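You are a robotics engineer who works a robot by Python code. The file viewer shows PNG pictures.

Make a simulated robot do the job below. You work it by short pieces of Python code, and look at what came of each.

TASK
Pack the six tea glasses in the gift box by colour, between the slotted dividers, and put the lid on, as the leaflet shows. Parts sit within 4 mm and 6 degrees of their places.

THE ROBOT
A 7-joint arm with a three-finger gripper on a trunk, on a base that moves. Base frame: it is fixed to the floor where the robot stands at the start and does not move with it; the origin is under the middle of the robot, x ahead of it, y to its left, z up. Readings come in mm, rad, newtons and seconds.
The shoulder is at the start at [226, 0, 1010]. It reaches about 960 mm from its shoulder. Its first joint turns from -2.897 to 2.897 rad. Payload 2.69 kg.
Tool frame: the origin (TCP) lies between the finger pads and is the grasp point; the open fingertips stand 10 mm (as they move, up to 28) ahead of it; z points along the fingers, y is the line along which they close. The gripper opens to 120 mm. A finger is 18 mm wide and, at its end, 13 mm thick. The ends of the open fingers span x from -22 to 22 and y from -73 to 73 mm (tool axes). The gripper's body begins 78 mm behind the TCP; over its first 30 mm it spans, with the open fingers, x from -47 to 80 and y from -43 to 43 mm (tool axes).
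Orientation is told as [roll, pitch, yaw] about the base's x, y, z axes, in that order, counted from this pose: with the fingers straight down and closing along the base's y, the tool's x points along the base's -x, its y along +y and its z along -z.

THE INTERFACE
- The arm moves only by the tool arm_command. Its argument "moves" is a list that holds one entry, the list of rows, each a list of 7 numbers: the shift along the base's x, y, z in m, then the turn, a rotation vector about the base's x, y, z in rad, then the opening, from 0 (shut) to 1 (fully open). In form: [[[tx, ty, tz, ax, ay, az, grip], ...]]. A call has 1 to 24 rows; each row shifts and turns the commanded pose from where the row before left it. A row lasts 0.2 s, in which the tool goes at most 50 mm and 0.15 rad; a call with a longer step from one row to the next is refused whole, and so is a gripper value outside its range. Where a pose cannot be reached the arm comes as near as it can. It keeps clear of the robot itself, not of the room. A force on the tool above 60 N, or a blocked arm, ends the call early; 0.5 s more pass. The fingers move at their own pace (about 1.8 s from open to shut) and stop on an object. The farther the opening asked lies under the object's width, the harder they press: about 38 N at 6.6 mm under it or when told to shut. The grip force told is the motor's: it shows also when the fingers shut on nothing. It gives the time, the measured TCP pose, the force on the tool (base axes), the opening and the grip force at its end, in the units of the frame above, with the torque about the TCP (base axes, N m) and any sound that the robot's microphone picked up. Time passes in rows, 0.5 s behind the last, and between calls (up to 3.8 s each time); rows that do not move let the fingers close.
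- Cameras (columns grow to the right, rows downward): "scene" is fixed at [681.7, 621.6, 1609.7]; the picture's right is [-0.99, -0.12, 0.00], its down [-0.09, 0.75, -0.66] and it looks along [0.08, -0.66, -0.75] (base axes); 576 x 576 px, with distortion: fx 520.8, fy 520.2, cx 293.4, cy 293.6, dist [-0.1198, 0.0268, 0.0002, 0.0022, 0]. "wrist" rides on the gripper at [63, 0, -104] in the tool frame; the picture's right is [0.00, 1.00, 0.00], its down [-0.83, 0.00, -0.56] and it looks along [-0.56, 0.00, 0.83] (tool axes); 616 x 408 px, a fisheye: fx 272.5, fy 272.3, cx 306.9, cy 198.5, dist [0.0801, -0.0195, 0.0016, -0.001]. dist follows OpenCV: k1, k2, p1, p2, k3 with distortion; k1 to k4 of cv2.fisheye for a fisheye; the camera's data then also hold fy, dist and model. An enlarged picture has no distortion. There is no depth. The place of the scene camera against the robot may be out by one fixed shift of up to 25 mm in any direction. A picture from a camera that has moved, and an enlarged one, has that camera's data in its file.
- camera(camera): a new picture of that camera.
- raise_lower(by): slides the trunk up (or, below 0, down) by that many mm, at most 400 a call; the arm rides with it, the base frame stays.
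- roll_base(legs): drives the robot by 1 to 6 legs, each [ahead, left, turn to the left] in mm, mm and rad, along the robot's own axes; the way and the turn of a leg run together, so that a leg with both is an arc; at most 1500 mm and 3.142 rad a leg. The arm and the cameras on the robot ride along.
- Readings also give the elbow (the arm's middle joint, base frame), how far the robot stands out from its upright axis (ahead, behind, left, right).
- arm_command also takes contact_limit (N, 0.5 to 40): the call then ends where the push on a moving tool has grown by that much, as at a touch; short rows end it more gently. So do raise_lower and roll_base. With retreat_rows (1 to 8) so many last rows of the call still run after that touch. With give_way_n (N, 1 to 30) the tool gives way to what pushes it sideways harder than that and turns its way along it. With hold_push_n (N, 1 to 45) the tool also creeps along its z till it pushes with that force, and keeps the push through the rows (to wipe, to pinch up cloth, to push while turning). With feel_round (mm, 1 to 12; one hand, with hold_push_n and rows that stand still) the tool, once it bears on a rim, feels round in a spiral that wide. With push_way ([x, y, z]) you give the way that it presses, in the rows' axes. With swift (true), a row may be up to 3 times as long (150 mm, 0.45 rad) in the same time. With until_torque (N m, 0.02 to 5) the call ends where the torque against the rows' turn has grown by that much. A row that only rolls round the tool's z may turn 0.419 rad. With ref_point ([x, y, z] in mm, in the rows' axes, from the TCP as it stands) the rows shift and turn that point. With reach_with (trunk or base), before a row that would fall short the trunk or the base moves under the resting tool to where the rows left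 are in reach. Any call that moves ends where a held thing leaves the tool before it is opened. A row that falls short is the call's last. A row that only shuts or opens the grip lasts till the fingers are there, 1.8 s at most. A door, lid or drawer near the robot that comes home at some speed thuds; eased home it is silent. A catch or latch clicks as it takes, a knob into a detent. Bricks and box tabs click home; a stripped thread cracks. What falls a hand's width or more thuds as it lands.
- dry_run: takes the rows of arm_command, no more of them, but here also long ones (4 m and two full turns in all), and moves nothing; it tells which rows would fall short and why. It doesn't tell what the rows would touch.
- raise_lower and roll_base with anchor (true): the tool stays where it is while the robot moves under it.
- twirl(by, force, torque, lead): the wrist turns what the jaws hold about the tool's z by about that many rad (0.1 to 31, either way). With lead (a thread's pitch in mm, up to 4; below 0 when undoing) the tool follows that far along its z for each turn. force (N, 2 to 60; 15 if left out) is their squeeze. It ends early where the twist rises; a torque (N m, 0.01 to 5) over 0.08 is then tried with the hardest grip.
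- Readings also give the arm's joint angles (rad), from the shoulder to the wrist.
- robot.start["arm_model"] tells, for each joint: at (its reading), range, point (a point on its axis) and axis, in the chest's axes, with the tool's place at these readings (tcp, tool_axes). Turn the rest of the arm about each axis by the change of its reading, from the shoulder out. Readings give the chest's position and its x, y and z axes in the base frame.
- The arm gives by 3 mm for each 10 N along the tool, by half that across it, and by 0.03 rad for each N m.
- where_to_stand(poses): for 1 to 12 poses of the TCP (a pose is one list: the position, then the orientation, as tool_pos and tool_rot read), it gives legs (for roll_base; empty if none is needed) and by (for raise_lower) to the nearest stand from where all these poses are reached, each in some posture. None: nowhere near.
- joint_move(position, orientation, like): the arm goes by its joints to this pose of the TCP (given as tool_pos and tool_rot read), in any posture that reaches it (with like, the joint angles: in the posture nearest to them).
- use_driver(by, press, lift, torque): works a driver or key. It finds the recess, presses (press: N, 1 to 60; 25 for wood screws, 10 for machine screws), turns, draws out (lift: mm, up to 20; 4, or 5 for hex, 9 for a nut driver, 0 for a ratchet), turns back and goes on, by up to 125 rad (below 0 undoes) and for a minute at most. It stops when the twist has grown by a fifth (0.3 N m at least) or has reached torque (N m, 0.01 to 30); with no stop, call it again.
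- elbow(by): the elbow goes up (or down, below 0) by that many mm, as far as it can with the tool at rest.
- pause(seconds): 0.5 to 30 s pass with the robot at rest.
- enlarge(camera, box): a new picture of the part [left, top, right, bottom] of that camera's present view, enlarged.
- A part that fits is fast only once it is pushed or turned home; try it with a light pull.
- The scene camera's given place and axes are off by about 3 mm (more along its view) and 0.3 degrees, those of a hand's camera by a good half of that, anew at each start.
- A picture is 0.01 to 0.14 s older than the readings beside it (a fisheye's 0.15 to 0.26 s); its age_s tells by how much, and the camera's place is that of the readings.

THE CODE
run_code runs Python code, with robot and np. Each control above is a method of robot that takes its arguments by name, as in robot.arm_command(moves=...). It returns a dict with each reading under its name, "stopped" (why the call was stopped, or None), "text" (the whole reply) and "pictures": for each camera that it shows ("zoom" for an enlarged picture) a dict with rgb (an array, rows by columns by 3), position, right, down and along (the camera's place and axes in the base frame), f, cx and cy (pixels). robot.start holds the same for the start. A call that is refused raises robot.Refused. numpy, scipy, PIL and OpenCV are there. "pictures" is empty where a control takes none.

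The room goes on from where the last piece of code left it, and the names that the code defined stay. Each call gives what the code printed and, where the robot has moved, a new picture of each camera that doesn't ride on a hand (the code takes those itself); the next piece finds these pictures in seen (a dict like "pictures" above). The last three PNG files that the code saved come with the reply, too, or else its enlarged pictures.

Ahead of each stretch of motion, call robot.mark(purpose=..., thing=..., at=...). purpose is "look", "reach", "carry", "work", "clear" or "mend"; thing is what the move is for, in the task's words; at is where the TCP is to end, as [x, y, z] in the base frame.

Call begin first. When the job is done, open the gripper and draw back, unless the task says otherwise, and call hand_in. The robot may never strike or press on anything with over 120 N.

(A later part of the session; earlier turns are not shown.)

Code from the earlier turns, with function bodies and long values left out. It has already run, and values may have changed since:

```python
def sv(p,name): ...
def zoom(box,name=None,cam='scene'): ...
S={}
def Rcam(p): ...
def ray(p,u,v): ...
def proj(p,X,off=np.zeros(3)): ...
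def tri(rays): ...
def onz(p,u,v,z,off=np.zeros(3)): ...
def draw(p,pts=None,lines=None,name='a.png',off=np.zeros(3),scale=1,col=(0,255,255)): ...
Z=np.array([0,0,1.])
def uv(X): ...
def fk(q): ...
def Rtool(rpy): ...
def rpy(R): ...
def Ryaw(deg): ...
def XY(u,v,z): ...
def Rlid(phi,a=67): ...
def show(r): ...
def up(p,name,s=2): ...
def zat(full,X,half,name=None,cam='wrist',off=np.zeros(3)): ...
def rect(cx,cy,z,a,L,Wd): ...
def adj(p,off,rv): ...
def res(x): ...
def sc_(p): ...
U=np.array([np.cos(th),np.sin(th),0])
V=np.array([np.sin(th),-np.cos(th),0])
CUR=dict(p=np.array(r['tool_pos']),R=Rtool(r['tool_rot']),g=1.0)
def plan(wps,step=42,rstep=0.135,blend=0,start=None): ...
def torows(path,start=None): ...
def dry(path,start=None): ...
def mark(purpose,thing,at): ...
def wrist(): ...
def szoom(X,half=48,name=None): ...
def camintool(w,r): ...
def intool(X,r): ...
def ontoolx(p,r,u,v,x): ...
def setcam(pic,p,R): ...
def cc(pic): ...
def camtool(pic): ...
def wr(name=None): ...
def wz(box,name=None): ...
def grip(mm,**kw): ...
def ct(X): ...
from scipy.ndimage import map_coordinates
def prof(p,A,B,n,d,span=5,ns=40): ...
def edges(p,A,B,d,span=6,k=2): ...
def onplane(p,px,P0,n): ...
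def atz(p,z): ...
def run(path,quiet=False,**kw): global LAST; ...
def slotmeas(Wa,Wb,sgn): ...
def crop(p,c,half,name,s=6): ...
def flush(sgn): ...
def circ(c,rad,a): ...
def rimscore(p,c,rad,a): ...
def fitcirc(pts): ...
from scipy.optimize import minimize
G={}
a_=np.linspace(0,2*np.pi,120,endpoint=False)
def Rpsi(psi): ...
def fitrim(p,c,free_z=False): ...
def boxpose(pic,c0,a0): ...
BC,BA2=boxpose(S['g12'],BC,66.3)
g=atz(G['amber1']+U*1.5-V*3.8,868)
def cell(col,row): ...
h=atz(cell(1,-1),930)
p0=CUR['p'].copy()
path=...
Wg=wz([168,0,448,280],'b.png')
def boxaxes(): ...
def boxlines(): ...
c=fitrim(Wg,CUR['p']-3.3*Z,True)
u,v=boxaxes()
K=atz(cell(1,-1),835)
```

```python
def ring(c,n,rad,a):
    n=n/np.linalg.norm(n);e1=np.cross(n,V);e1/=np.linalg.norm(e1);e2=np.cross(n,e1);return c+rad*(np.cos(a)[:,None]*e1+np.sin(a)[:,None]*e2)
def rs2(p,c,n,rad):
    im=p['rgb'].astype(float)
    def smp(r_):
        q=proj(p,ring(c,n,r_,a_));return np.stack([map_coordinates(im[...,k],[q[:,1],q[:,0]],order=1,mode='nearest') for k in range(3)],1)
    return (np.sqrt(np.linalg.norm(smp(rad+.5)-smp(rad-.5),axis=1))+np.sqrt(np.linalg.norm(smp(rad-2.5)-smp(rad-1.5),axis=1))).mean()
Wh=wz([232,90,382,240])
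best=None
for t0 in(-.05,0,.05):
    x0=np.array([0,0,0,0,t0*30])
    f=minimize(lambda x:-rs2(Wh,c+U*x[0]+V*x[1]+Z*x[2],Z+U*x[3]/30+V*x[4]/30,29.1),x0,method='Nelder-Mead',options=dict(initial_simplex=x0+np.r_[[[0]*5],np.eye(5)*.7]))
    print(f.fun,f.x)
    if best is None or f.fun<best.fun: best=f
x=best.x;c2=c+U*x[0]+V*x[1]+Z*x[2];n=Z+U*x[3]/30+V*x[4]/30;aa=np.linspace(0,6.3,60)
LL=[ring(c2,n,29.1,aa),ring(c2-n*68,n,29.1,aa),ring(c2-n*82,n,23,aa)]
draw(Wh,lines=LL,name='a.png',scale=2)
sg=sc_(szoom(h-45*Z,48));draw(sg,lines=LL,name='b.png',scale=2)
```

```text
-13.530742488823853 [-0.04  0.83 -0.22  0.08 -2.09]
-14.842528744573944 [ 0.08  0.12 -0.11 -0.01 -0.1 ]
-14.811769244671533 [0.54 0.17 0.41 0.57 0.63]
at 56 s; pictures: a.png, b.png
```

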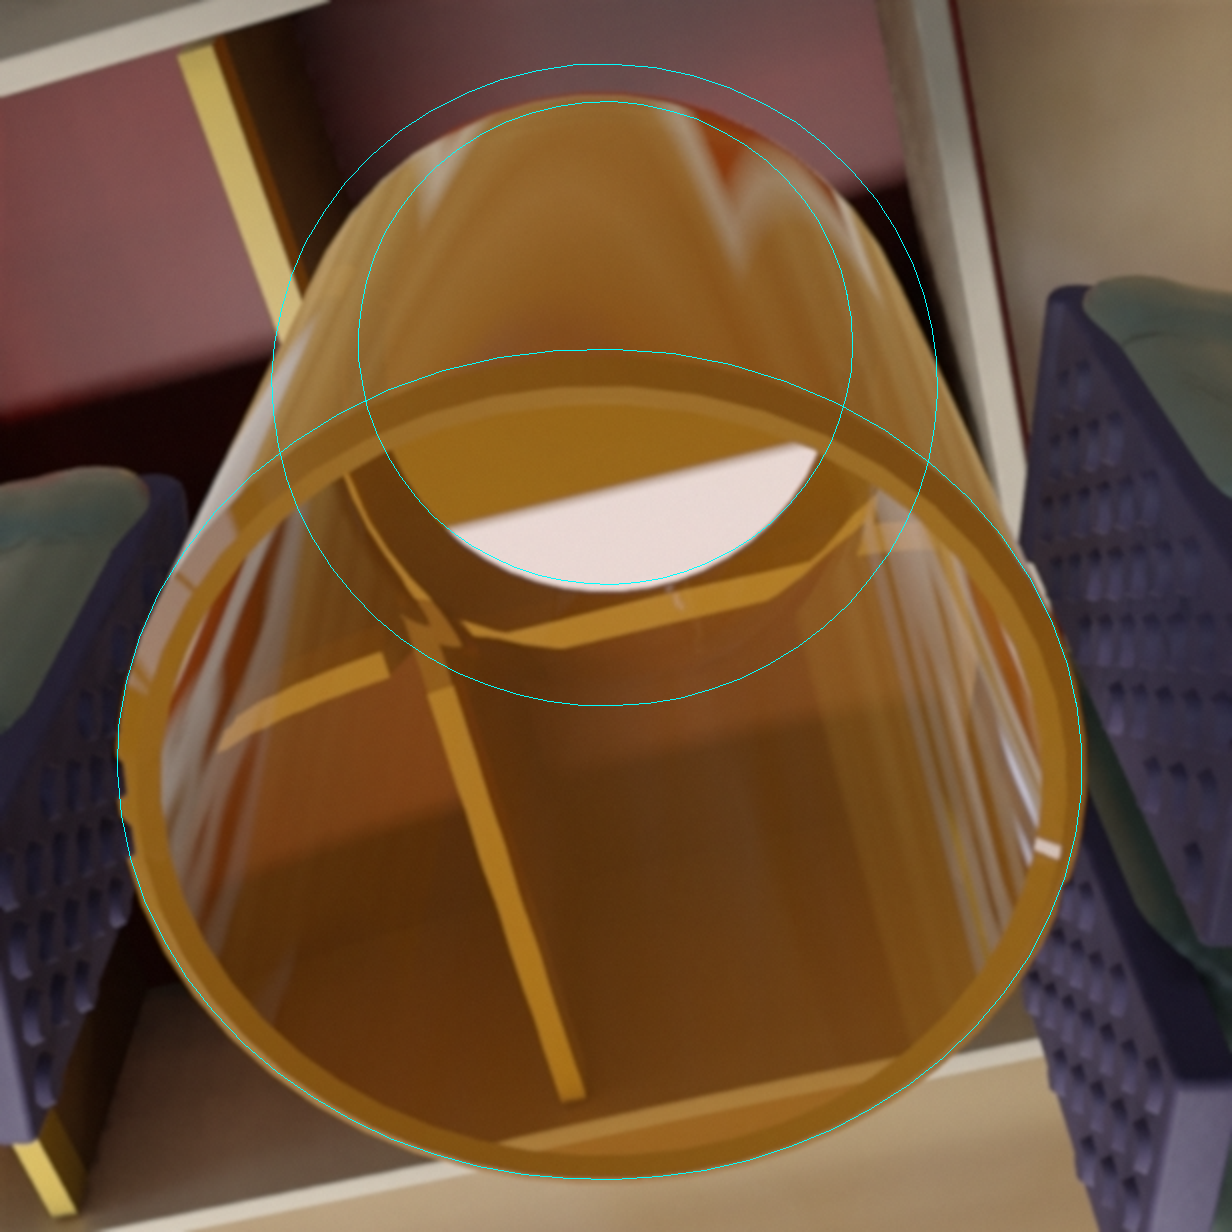

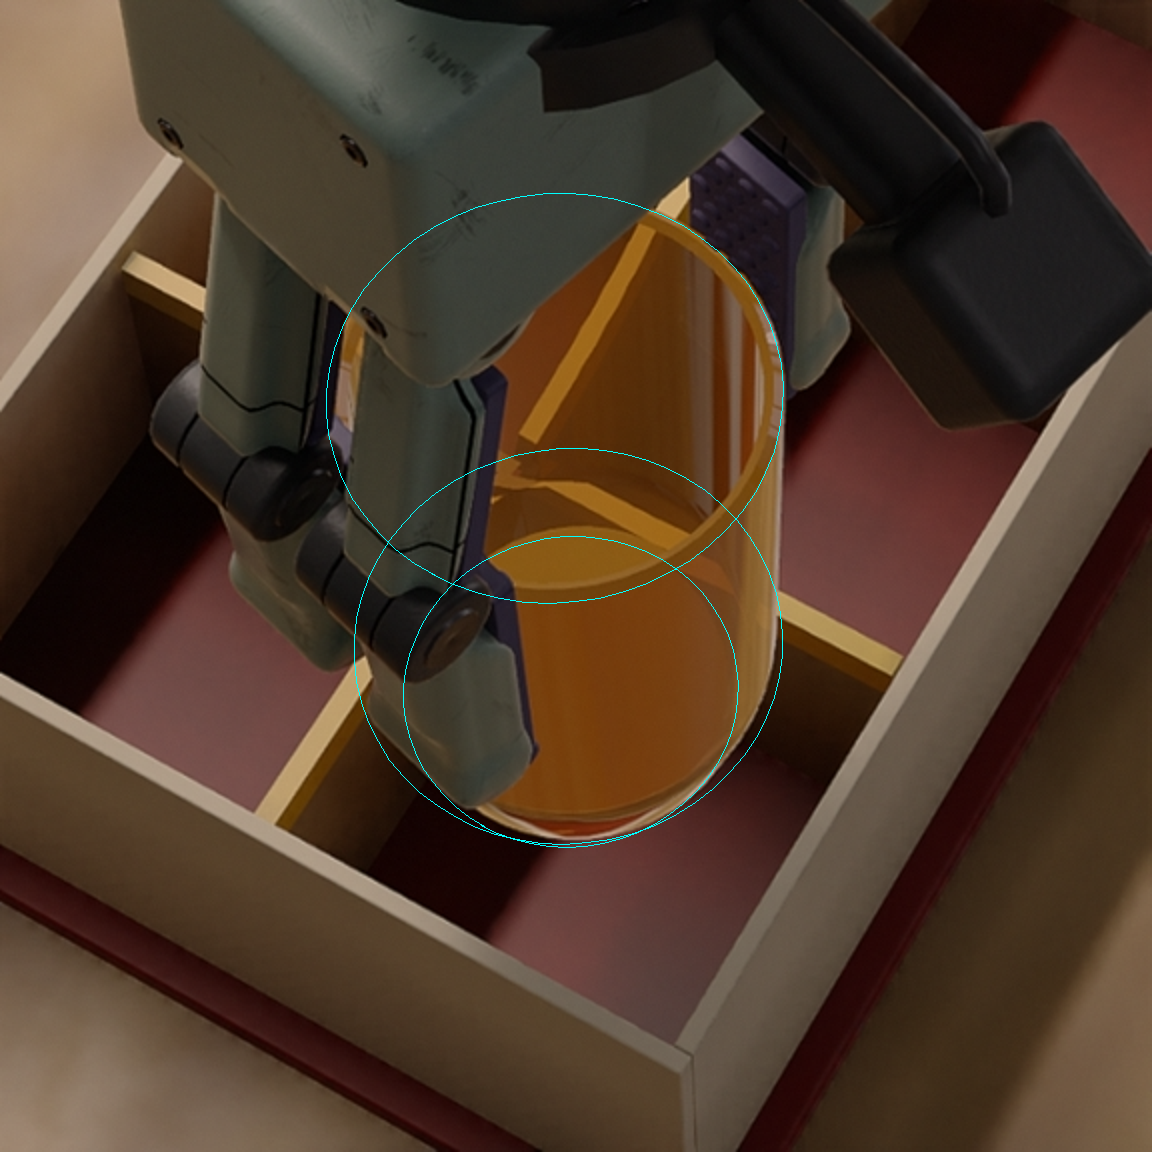

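```python
t=CUR['p']+U*3.0-V*2.3
r=run(plan([(atz(t,922),None,None),(atz(t,865.5),None,None)],step=6),contact_limit=2.5)
def incell(name='a.png'):
    wr();W=wz([168,0,448,280]);c=fitrim(W,CUR['p']-4*Z,True);print('glass',uv(c-CUR['p']),ct(c))
    draw(W,lines=boxlines()+[circ(c,29.1,np.linspace(0,6.3,60))],name=name,scale=2);return W,c
Wg,c=incell();szoom(BC,80,'c.png')
```

```text
{'stopped': "stopped in row 12: the force on the tool changed by as much as was asked; the commanded pose now lies on the row's line, as far along as the tool got", 'time': 59.0, 'tool_pos': [746.0, 262.0, 867.7], 'tool_rot': [0.0, 0.006, -0.669], 'ft_force': [0.9, -0.7, -1.7], 'torque': [0.02, 0.0, -0.01], 'grip_width': 55.3, 'finger_force': 3.3, 'joint angles': [0.442, 1.834, -1.503, 1.939, -1.299, 1.536, -0.97], 'elbow': [685.8, -93.7, 1106.6]}
CUR [538.76 577.17 867.4 ]
cam-tool err [-0.85  2.01  0.84] [0.22 0.1  0.3 ]
glass [-1.54  2.79 -2.48] [-3.09 -0.76  2.48]
at 59 s; pictures: scene, a.png, c.png
```

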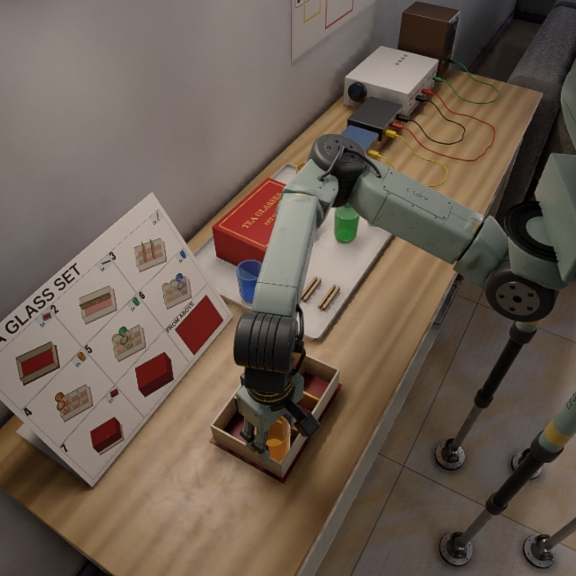

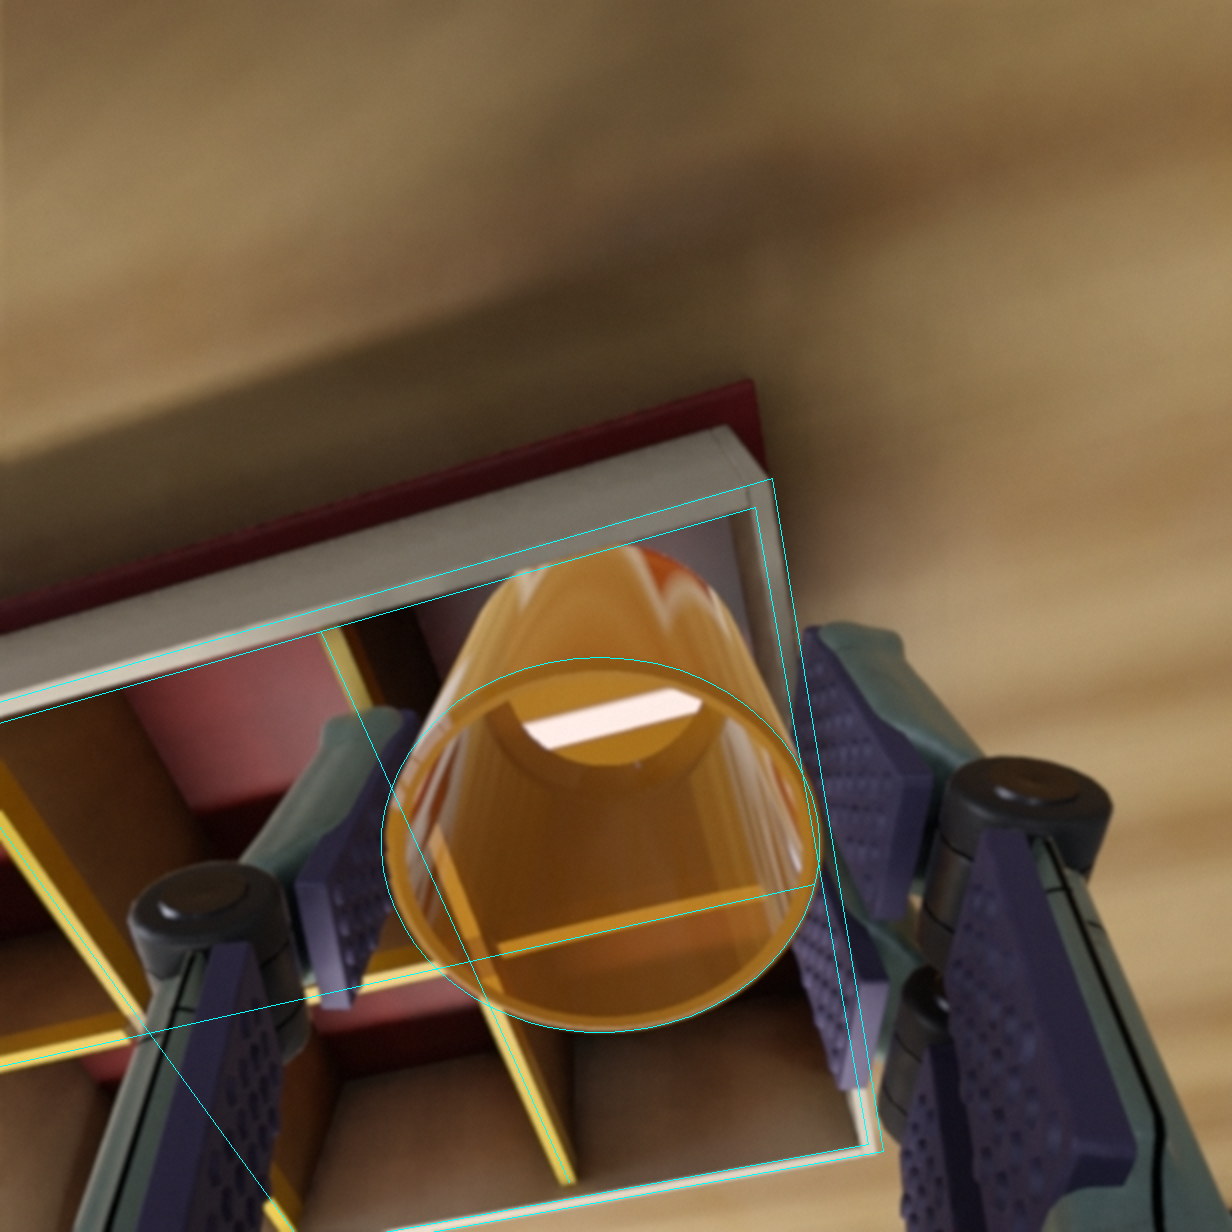

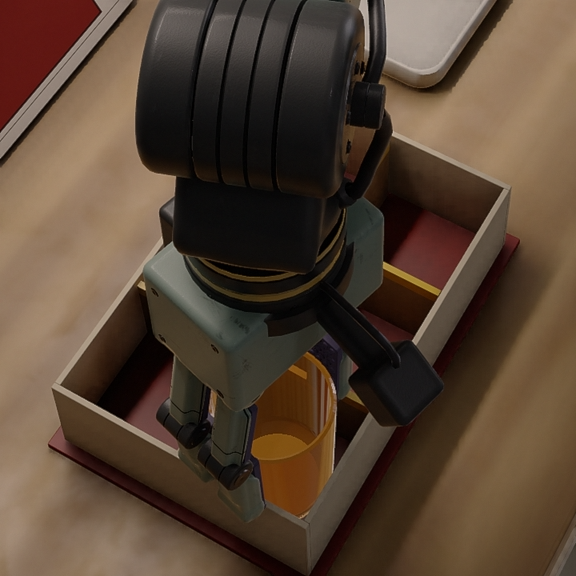

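```python
def release(thing,dz=0,op=66):
    p0=CUR['p']+Z*dz;mark('clear',thing,atz(p0,905))
    pre=[(p0,CUR['R'],CUR['g'])] if dz else []
    run(pre+[(p0,CUR['R'],op/120)],quiet=True)
def goglass(n,thing,psi):
    g=atz(G[n],868);p0=CUR['p'].copy();mark('reach',thing,g)
    path=plan([(atz(p0,900),None,None),(atz(p0,930),None,72),(atz(g,935),Rpsi(psi),None),(atz(g,905),None,None)],step=38,blend=.6);dry(path)
    r=run(path);wr('a.png');W=wz([208,40,408,240]);c=fitrim(W,G[n]);print('glass-G',uv(c-G[n]),uv(fitrim(W,c,True)-G[n]))
    draw(W,lines=[circ(c,29.1,np.linspace(0,6.3,60))],name='b.png')
    S['last']=szoom(BC-10*Z,80,'c.png');return c
release('first amber glass',-1)
c=goglass('amber2','second amber glass',-45)
print(boxpose(S['last'],BC,BA2),BC,BA2)
```

```text
every row is in reach
{'stopped': None, 'time': 64.7, 'tool_pos': [760.0, -442.8, 906.3], 'tool_rot': [-0.003, -0.001, -1.194], 'ft_force': [0.3, 0.7, -0.1], 'torque': [-0.07, -0.01, -0.01], 'grip_width': 72.5, 'finger_force': 0.1, 'joint angles': [1.492, 1.763, -1.473, 1.241, -1.422, 1.724, -2.175], 'elbow': [420.9, -328.0, 1081.9]}
uv [-101.5   873.71  906.3 ] err [0.21 1.54 1.3 ] [ 0.08 -0.16  0.24] F [ 0.76 -0.01 -0.1 ]
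cam-tool err [-2.36  1.97 -0.3 ] [ 0.15 -0.28 -0.01]
glass-G [ 8.47 -5.31  0.  ] [ 7.65 -4.95 -1.96]
(array([750.25, 183.53, 834.6 ]), np.float64(66.99232400244975)) [750.25 183.53 834.6 ] 67.04007048537731
at 65 s; pictures: scene, a.png, b.png, c.png
```

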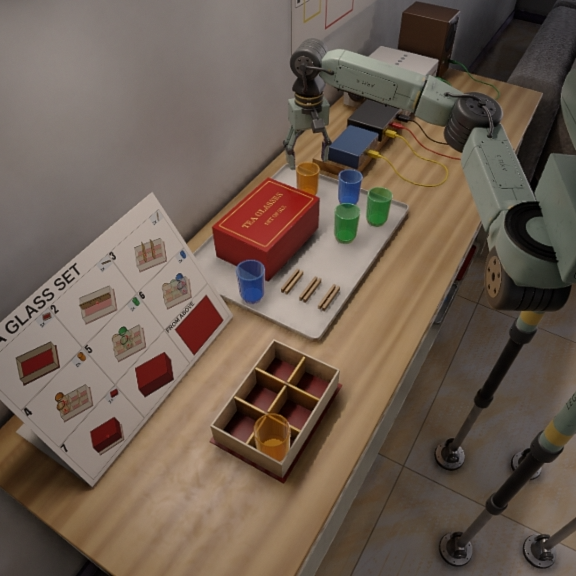

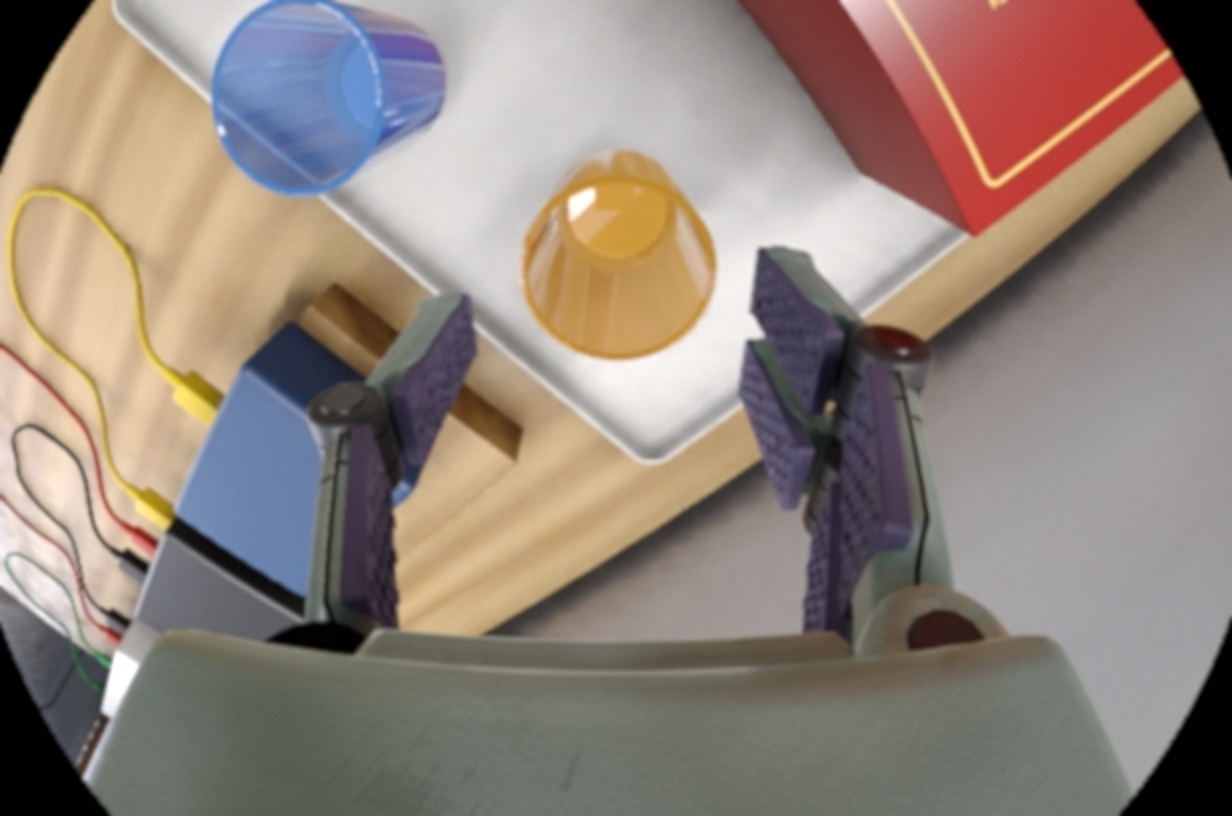

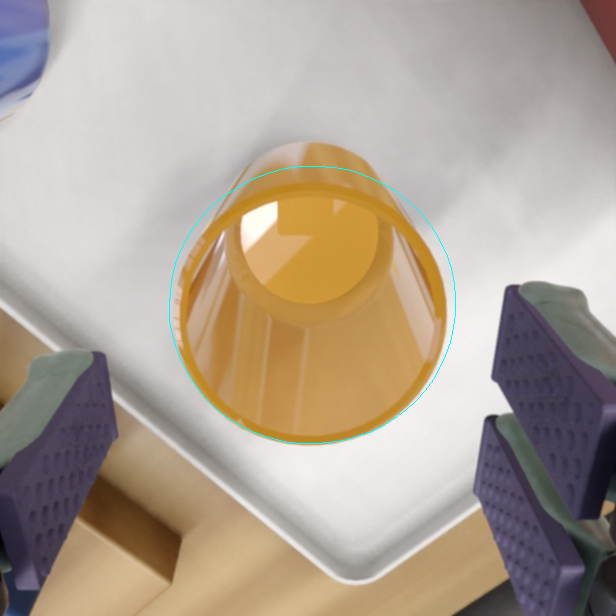

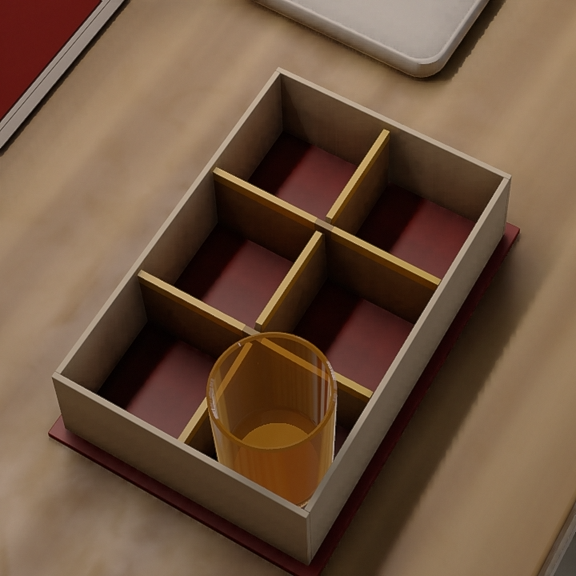

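```python
def outscore(im,p,c,rad):
    def smp(r_):
        q=proj(p,circ(c,r_,a_));return np.stack([map_coordinates(im[...,k],[q[:,1],q[:,0]],order=1,mode='nearest') for k in range(3)],1)
    return (np.sqrt(np.linalg.norm(smp(rad+.5)-smp(rad-.5),axis=1))+np.sqrt(np.linalg.norm(smp(rad-2.5)-smp(rad-1.5),axis=1))).mean()
def fitrim2(p,c,rng=6):
    im=p['rgb'].astype(float);o=np.array(p['position']);d=(c-o)/(o[2]-c[2])
    F=lambda x:-outscore(im,p,c+[x[0],x[1],0]+d*x[2]*4,29.1)
    cand=sorted((F([dx,dy,dz]),dx,dy,dz) for dx in np.arange(-rng,rng+.1,1) for dy in np.arange(-rng,rng+.1,1) for dz in(-.7,0,.7,1.4))[:4]
    f=min((minimize(F,k[1:],method='Nelder-Mead',options=dict(initial_simplex=np.array(k[1:])+np.r_[[[0,0,0]],np.eye(3)*.4])) for k in cand),key=lambda f:f.fun)
    return c+[f.x[0],f.x[1],0]+d*f.x[2]*4
wr();W=wz([208,40,408,240]);c=fitrim2(W,G['amber2']+U*3-V*2);print(uv(c-G['amber2']))
draw(W,lines=[circ(c,29.1,aa),circ(c,27.1,aa)],name='b.png',scale=2)
WA=dict(full=wr(),lid=wz([380,0,600,220],'a.png'),tray=wz([250,130,400,280],'c.png'))
```

```text
cam-tool err [-2.36  1.97 -0.3 ] [ 0.15 -0.28 -0.01]
[ 4.99 -2.4  -7.85]
cam-tool err [-2.36  1.97 -0.3 ] [ 0.15 -0.28 -0.01]
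at 65 s; pictures: b.png, a.png, c.png
```

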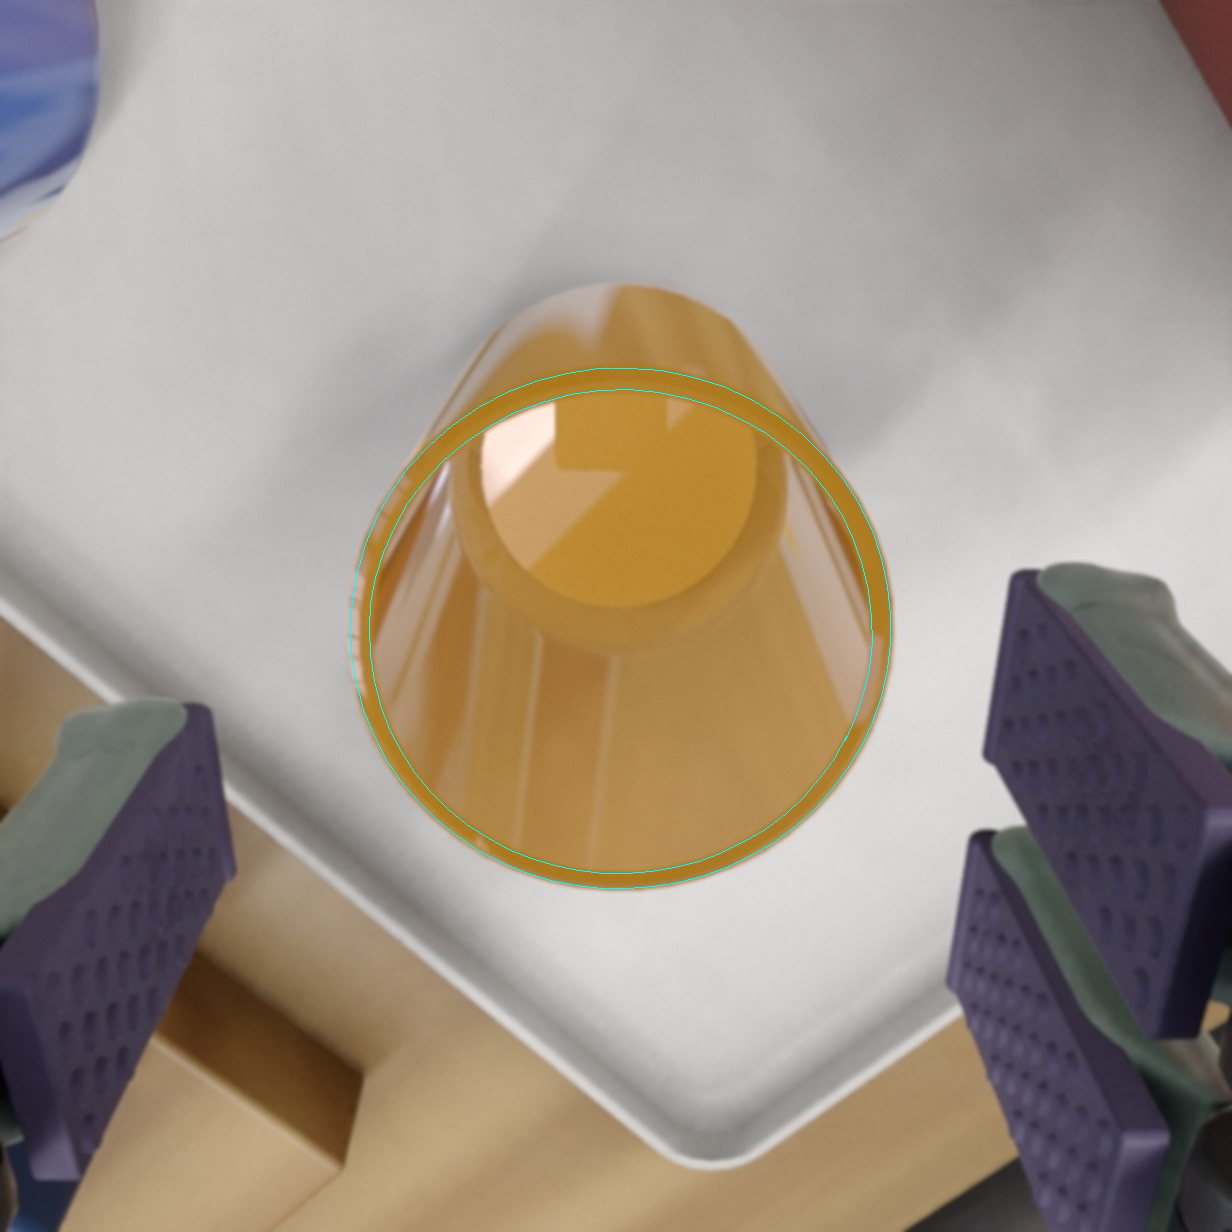

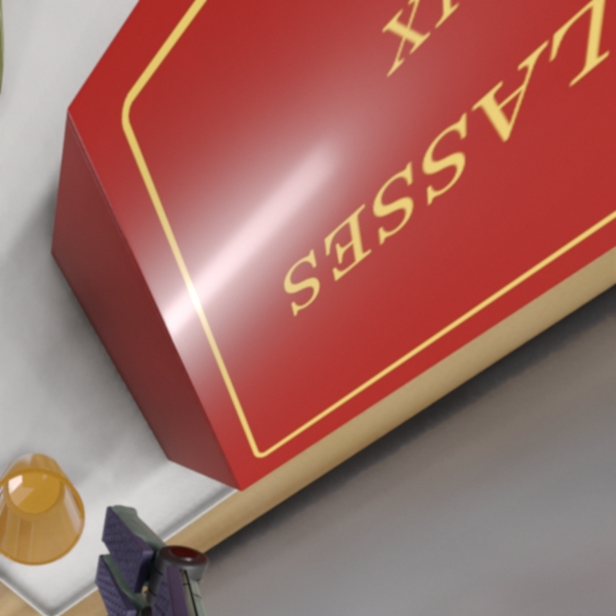

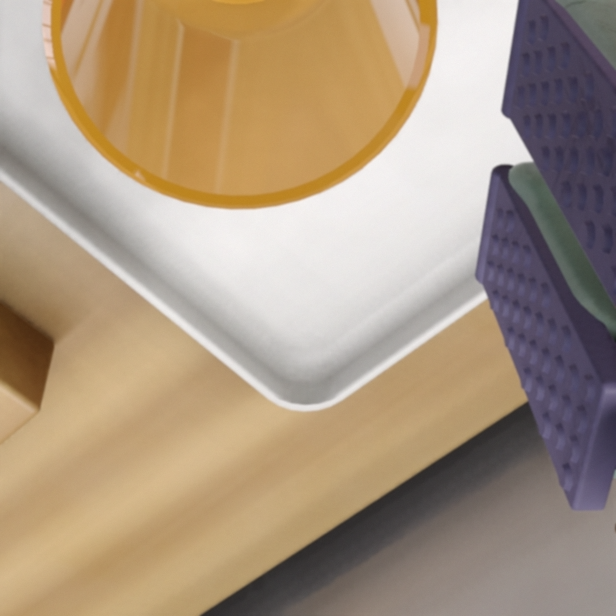

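```python
def settle():
    r=robot.pause(seconds=0.5);print('err',uv(np.array(r['tool_pos'])-CUR['p']),'F',uv(r['ft_force']),r['grip_width'],r['finger_force']);return r
settle()
wr();W=wz([208,40,408,240]);c=fitrim2(W,G['amber2']+U*3-V*2);print(uv(c-G['amber2']))
draw(W,lines=[circ(c,29.1,aa),circ(c,27.1,aa)],name='b.png',scale=1)
WA=dict(full=wr(),lid=wz([380,0,600,220],'a.png'),tray=wz([250,130,400,280],'c.png'))
```

```text
err [0.13 1.35 1.6 ] F [-0.42 -0.47  0.3 ] 72.5 0.0
cam-tool err [-2.53  1.77  0.01] [ 0.07 -0.34 -0.05]
[ 3.97 -3.07 -3.26]
cam-tool err [-2.53  1.77  0.01] [ 0.07 -0.34 -0.05]
at 65 s; pictures: scene, b.png, a.png, c.png
```

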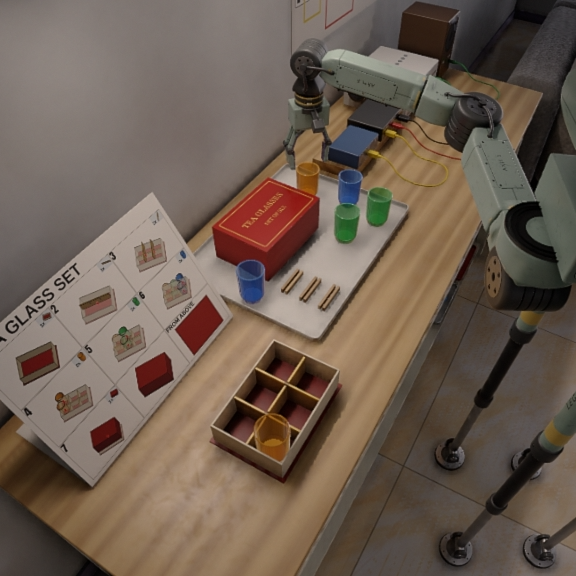

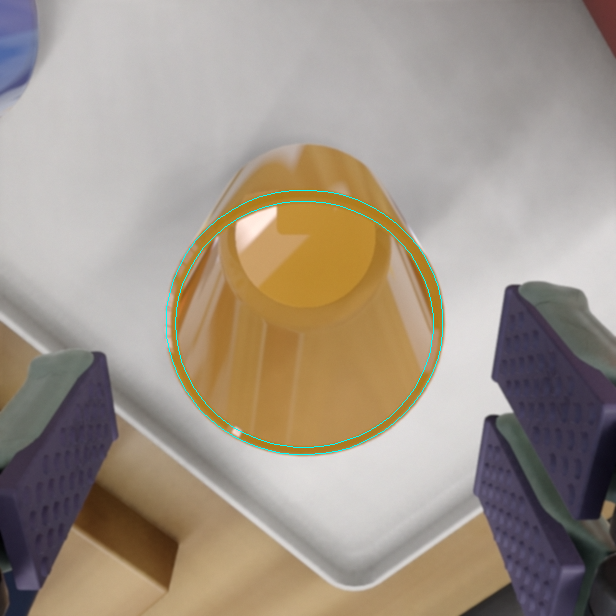

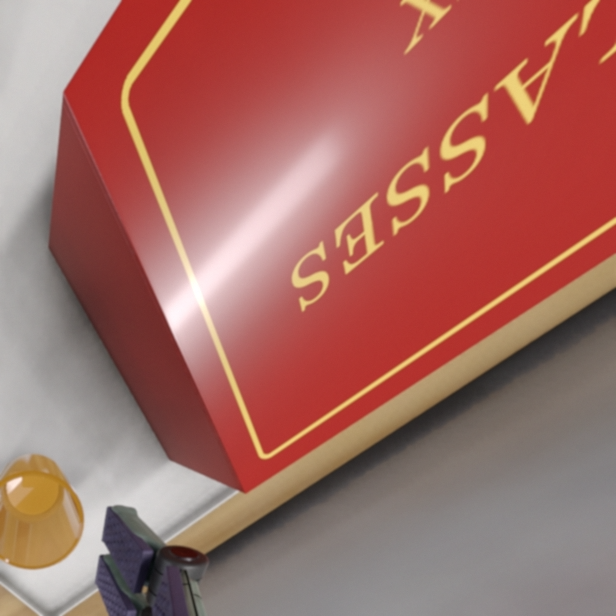

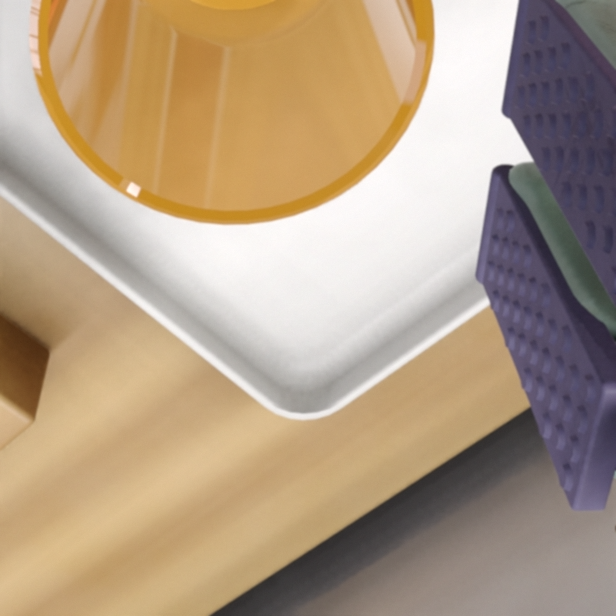

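```python
def still(path,n=1): return path+[path[-1]]*n
def pickcarry(c,thing,col,row,psi,zc=972):
    g=atz(c,868)
    path=plan([(atz(g,895),None,None),(g,None,None)],step=20)
    r=run(still(path)+[(g,CUR['R'],52/120)])
    assert not r['stopped'] and 53<r['grip_width']<59
    h=atz(cell(col,row)+U*0.8,930);mark('carry',thing,atz(h,867))
    path=plan([(atz(g,zc+6),None,None),(atz(h,zc),Rpsi(psi),None),(h,None,None)],step=35,blend=.5)
    r=run(still(path,2));return r
def cellcheck(col,row,name='a.png'):
    wr();W=wz([168,0,448,280]);c=fitrim2(W,CUR['p']-4*Z,4);print('glass',uv(c-CUR['p']),ct(c))
    im=W['rgb'].astype(float);u,v=boxaxes();D=atz(BC,831.3)
    segs=[(D-u*97,D+u*97,v,1.75)]+[(D+s*u*33.8-v*62,D+s*u*33.8+v*62,u,1.75) for s in(-1,1)]
    Rm=atz(BC,835);rim=[(Rm+s*v*67.5-u*97,Rm+s*v*67.5+u*97,v,1.5) for s in(-1,1)]+[(Rm+s*u*101.4-v*62,Rm+s*u*101.4+v*62,u,1.5) for s in(-1,1)]
    def smp(X):
        q=proj(W,X);return np.stack([map_coordinates(im[...,k],[q[:,1],q[:,0]],order=1,mode='constant') for k in range(3)],1).sum(1)
    def sc(sg,o):
        s=0
        for A,B,d,hw in sg:
            X=A+(B-A)*np.linspace(0,1,60)[:,None]+o
            s+=np.sqrt(np.clip(np.minimum(smp(X+d*(hw-.6))-smp(X+d*(hw+.6)),smp(X-d*(hw-.6))-smp(X-d*(hw+.6))),0,None)).sum()
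        return s
    for nm,sg in(('grid',segs),('rim',rim)):
        b=max((sc(sg,U*a+V*b_),a,b_) for a in np.arange(-6,6.1,.5) for b_ in np.arange(-6,6.1,.5));print(nm,np.round(b,1))
        if nm=='grid': o=U*b[1]+V*b[2]
    draw(W,lines=[np.array(L)+o for L in boxlines()]+[circ(c,29.1,aa)],name=name,scale=2)
    d=atz(cell(col,row)+o-c,0);print('needed shift',uv(d));return d
r=pickcarry(G['amber2']+U*3.6-V*2.8,'second amber glass',1,1,-45)
d=cellcheck(1,1)
```

```text
{'stopped': None, 'time': 67.3, 'tool_pos': [757.5, -440.2, 871.9], 'tool_rot': [-0.003, -0.001, -1.196], 'ft_force': [0.8, -0.6, 0.2], 'torque': [0.01, 0.01, -0.01], 'grip_width': 56.4, 'finger_force': 22.0, 'joint angles': [1.51, 1.717, -1.503, 1.295, -1.45, 1.677, -2.147], 'elbow': [413.9, -333.9, 1064.0]}
uv [-100.12  870.38  871.9 ] err [-2.01  1.01  3.9 ] [ 0.08 -0.16  0.12] F [-0.23  0.97  0.2 ]
{'stopped': None, 'time': 73.3, 'tool_pos': [808.0, 233.0, 929.8], 'tool_rot': [0.003, 0.002, -1.199], 'ft_force': [-0.5, 0.5, -0.2], 'torque': [0.0, -0.01, -0.03], 'grip_width': 56.4, 'finger_force': 21.9, 'joint angles': [0.471, 1.892, -1.438, 1.728, -1.232, 1.642, -0.653], 'elbow': [678.2, -103.0, 1127.3]}
uv [536.99 647.14 929.8 ] err [-0.33  0.07 -0.2 ] [-0.04  0.2  -0.05] F [ 0.26 -0.66 -0.2 ]
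cam-tool err [-2.96  2.39  1.37] [ 0.01  0.02 -0.06]
glass [ 1.15 -1.2  -7.34] [ 1.67 -0.04  7.34]
grid [1388.5    0.    -1. ]
rim [1367.    -1.    -1.5]
needed shift [-1.95  0.2   0.  ]
at 73 s; pictures: scene, a.png
```

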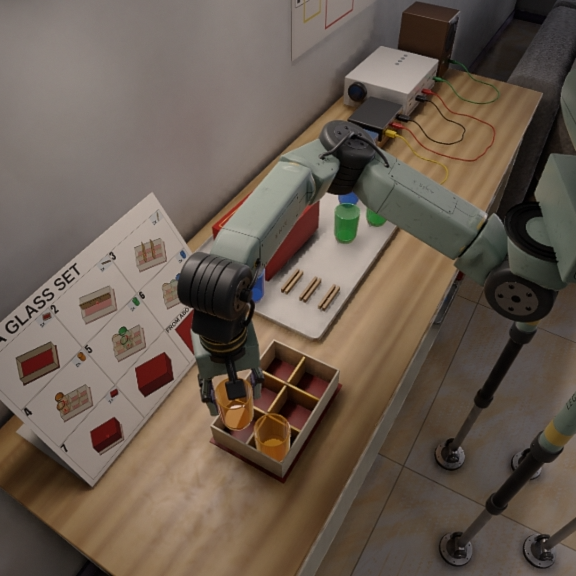

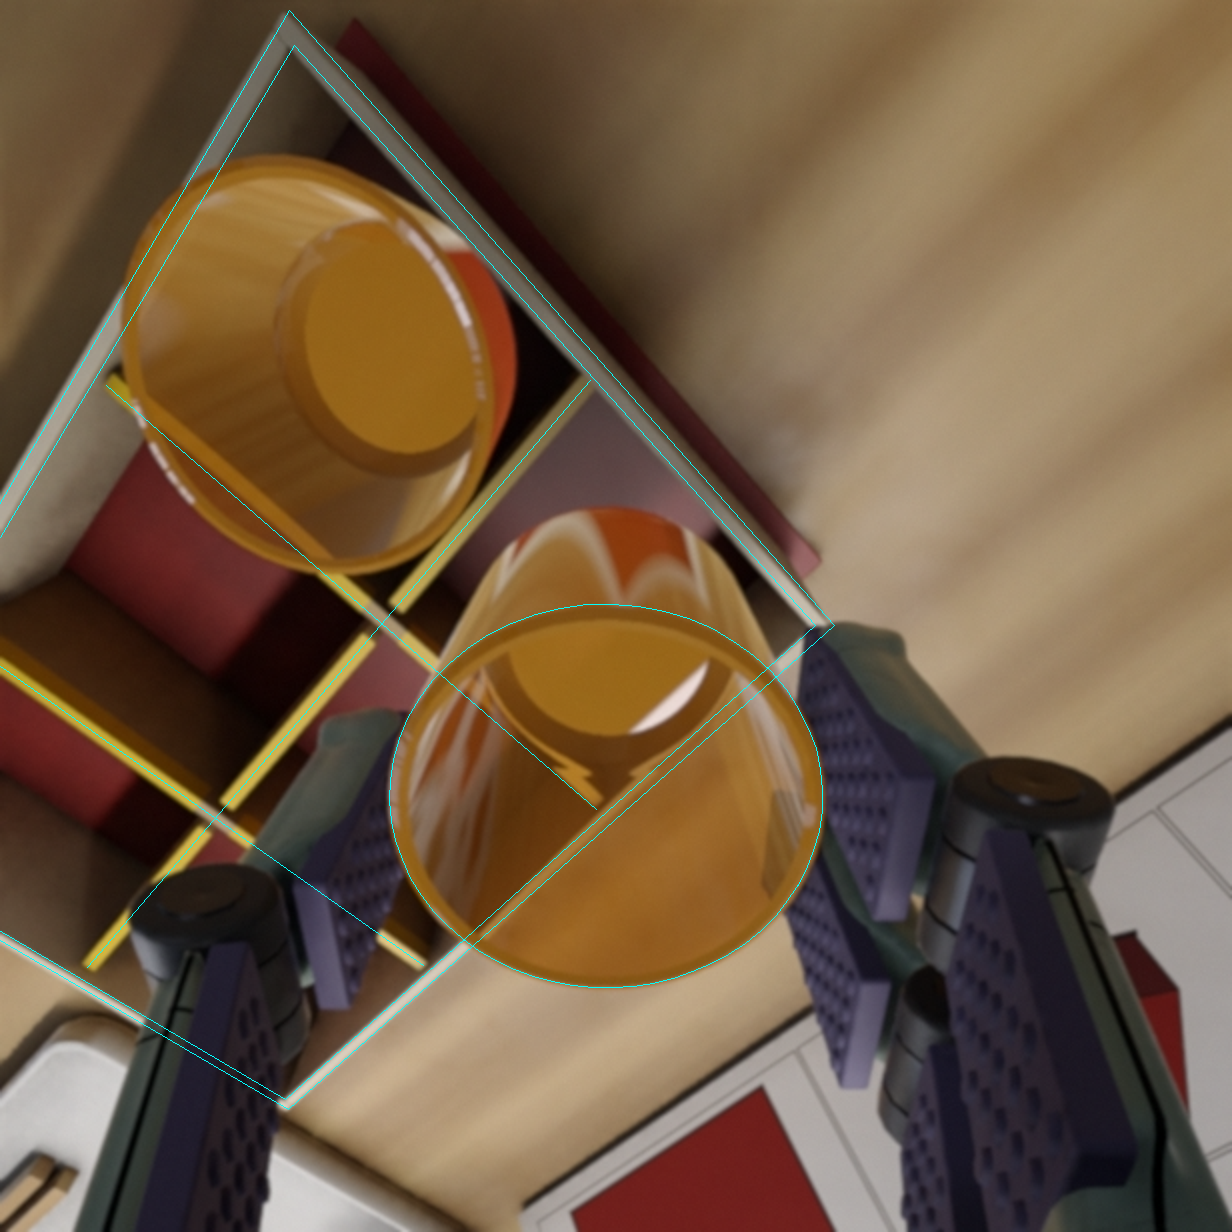

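```python
def setdown(d,zend):
    t=CUR['p']+d
    r=run(still(plan([(atz(t,923),None,None),(atz(t,zend),None,None)],step=6),2),contact_limit=6);return r
r=setdown(d*0.9,869.3)
```

```text
{'stopped': None, 'time': 76.5, 'tool_pos': [808.3, 228.8, 872.3], 'tool_rot': [0.003, 0.002, -1.197], 'ft_force': [0.9, 0.0, -0.3], 'torque': [-0.04, -0.02, 0.0], 'grip_width': 56.4, 'finger_force': 22.0, 'joint angles': [0.483, 1.822, -1.522, 1.791, -1.316, 1.56, -0.632], 'elbow': [684.4, -110.6, 1100.7]}
uv [533.27 649.1  872.3 ] err [-2.3   1.84  3.  ] [-0.04  0.2   0.07] F [ 0.36  0.82 -0.3 ]
at 77 s; pictures: scene
```

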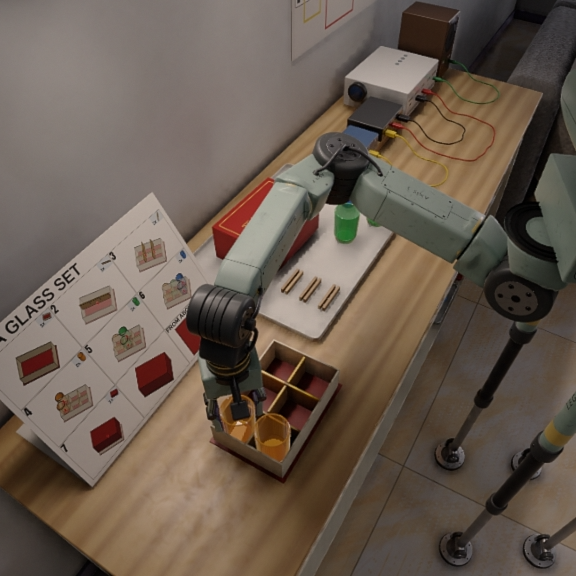

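```python
CUR['p']=CUR['p']+Z*2.0-U*1.5
BIAS=V*1.5-Z*1.0
r=run(still([(CUR['p']-Z*2,CUR['R'],CUR['g'])],2))
d=cellcheck(1,1)
```

```text
{'stopped': None, 'time': 77.2, 'tool_pos': [808.2, 229.3, 872.2], 'tool_rot': [0.001, 0.001, -1.197], 'ft_force': [0.5, -1.0, 2.8], 'torque': [-0.06, 0.02, 0.01], 'grip_width': 56.4, 'finger_force': 22.0, 'joint angles': [0.48, 1.822, -1.524, 1.789, -1.316, 1.562, -0.632], 'elbow': [684.5, -109.7, 1098.4]}
uv [533.68 648.8  872.2 ] err [-0.38  1.55  2.9 ] [-0.    0.08  0.07] F [-0.72  0.86  2.8 ]
cam-tool err [0.56 1.66 1.4 ] [ 0.02 -0.01 -0.02]
glass [ 1.15 -1.26 -7.13] [ 1.7  -0.08  7.13]
grid [1038.1    0.5   -2. ]
rim [739.4  -2.   -3.5]
needed shift [ 1.81 -0.92  0.  ]
at 77 s; pictures: scene, a.png
```

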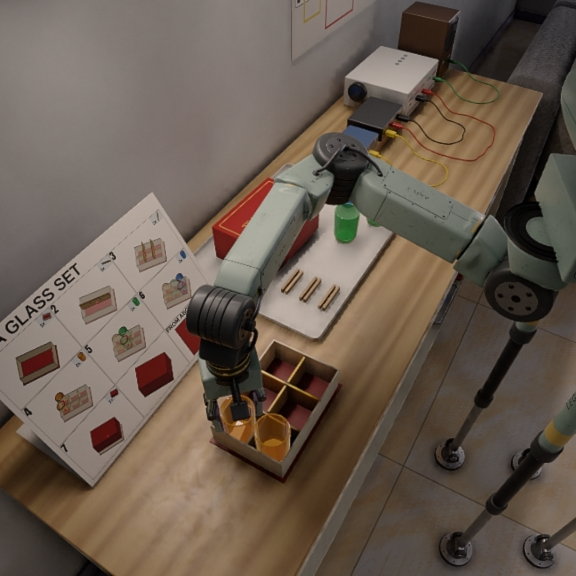

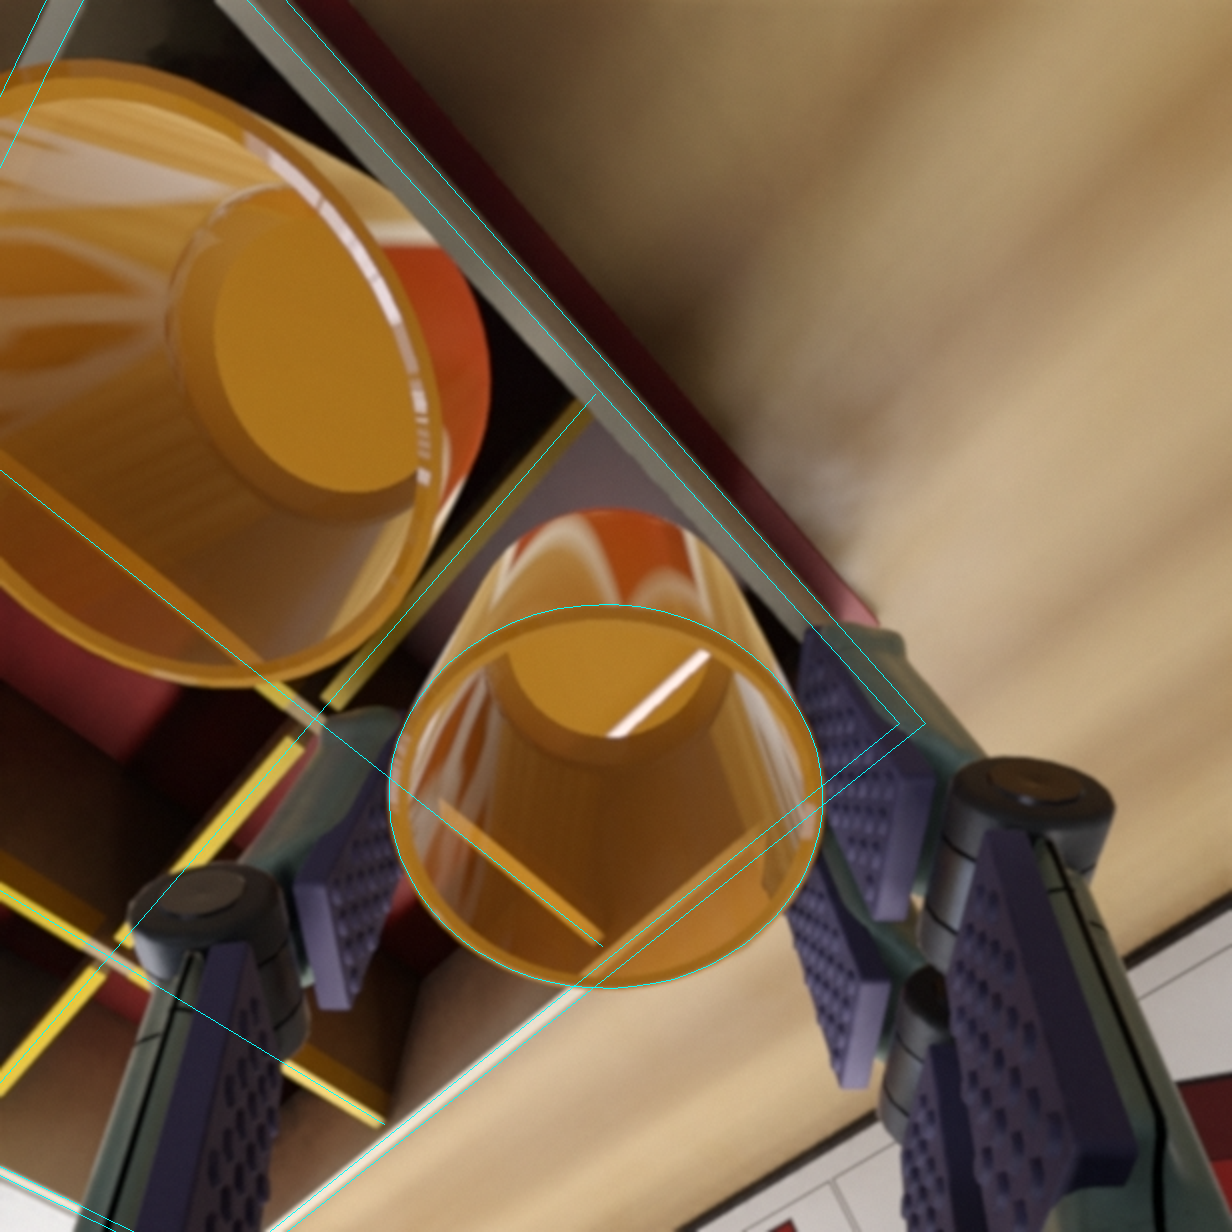

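```python
def goglass(n,thing,psi,off):
    g=atz(G[n]+off,868);p0=CUR['p'].copy();mark('reach',thing,g)
    path=plan([(atz(p0,902),None,None),(atz(p0,930),None,72),(atz(g,932),Rpsi(psi),None),(atz(g,907),None,None)],step=38,blend=.6);dry(path)
    r=run(still(path));wr('a.png');W=wz([208,40,408,240]);c=fitrim2(W,G[n]+off);print('glass-hand',uv(c-atz(g,865)))
    draw(W,lines=[circ(c,29.1,np.linspace(0,6.3,60))],name='b.png')
    S['last']=szoom(BC-10*Z,80,'c.png');print('box moved',uv(boxpose(S['last'],BC,BA2)[0]-BC));return c
release('second amber glass')
c=goglass('green1','first green glass',-90,U*1.5-V*2)
```

```text
every row is in reach
{'stopped': None, 'time': 82.1, 'tool_pos': [652.4, -289.4, 908.0], 'tool_rot': [0.003, 0.0, -1.976], 'ft_force': [0.5, 0.4, -0.3], 'torque': [0.0, -0.01, -0.01], 'grip_width': 71.7, 'finger_force': 0.1, 'joint angles': [1.852, 1.801, -1.354, 2.005, -1.272, 1.662, -0.972], 'elbow': [299.3, -324.5, 1098.6]}
uv [ -4.01 713.7  908.  ] err [-2.    0.51  1.  ] [-0.17  0.    0.43] F [ 0.57  0.3  -0.3 ]
cam-tool err [-1.88  1.05  1.13] [-0.2  -0.02  0.38]
glass-hand [ 1.02 -0.88 -3.04]
box moved [ 0.05 -0.03  0.  ]
at 82 s; pictures: scene, a.png, b.png, c.png
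```

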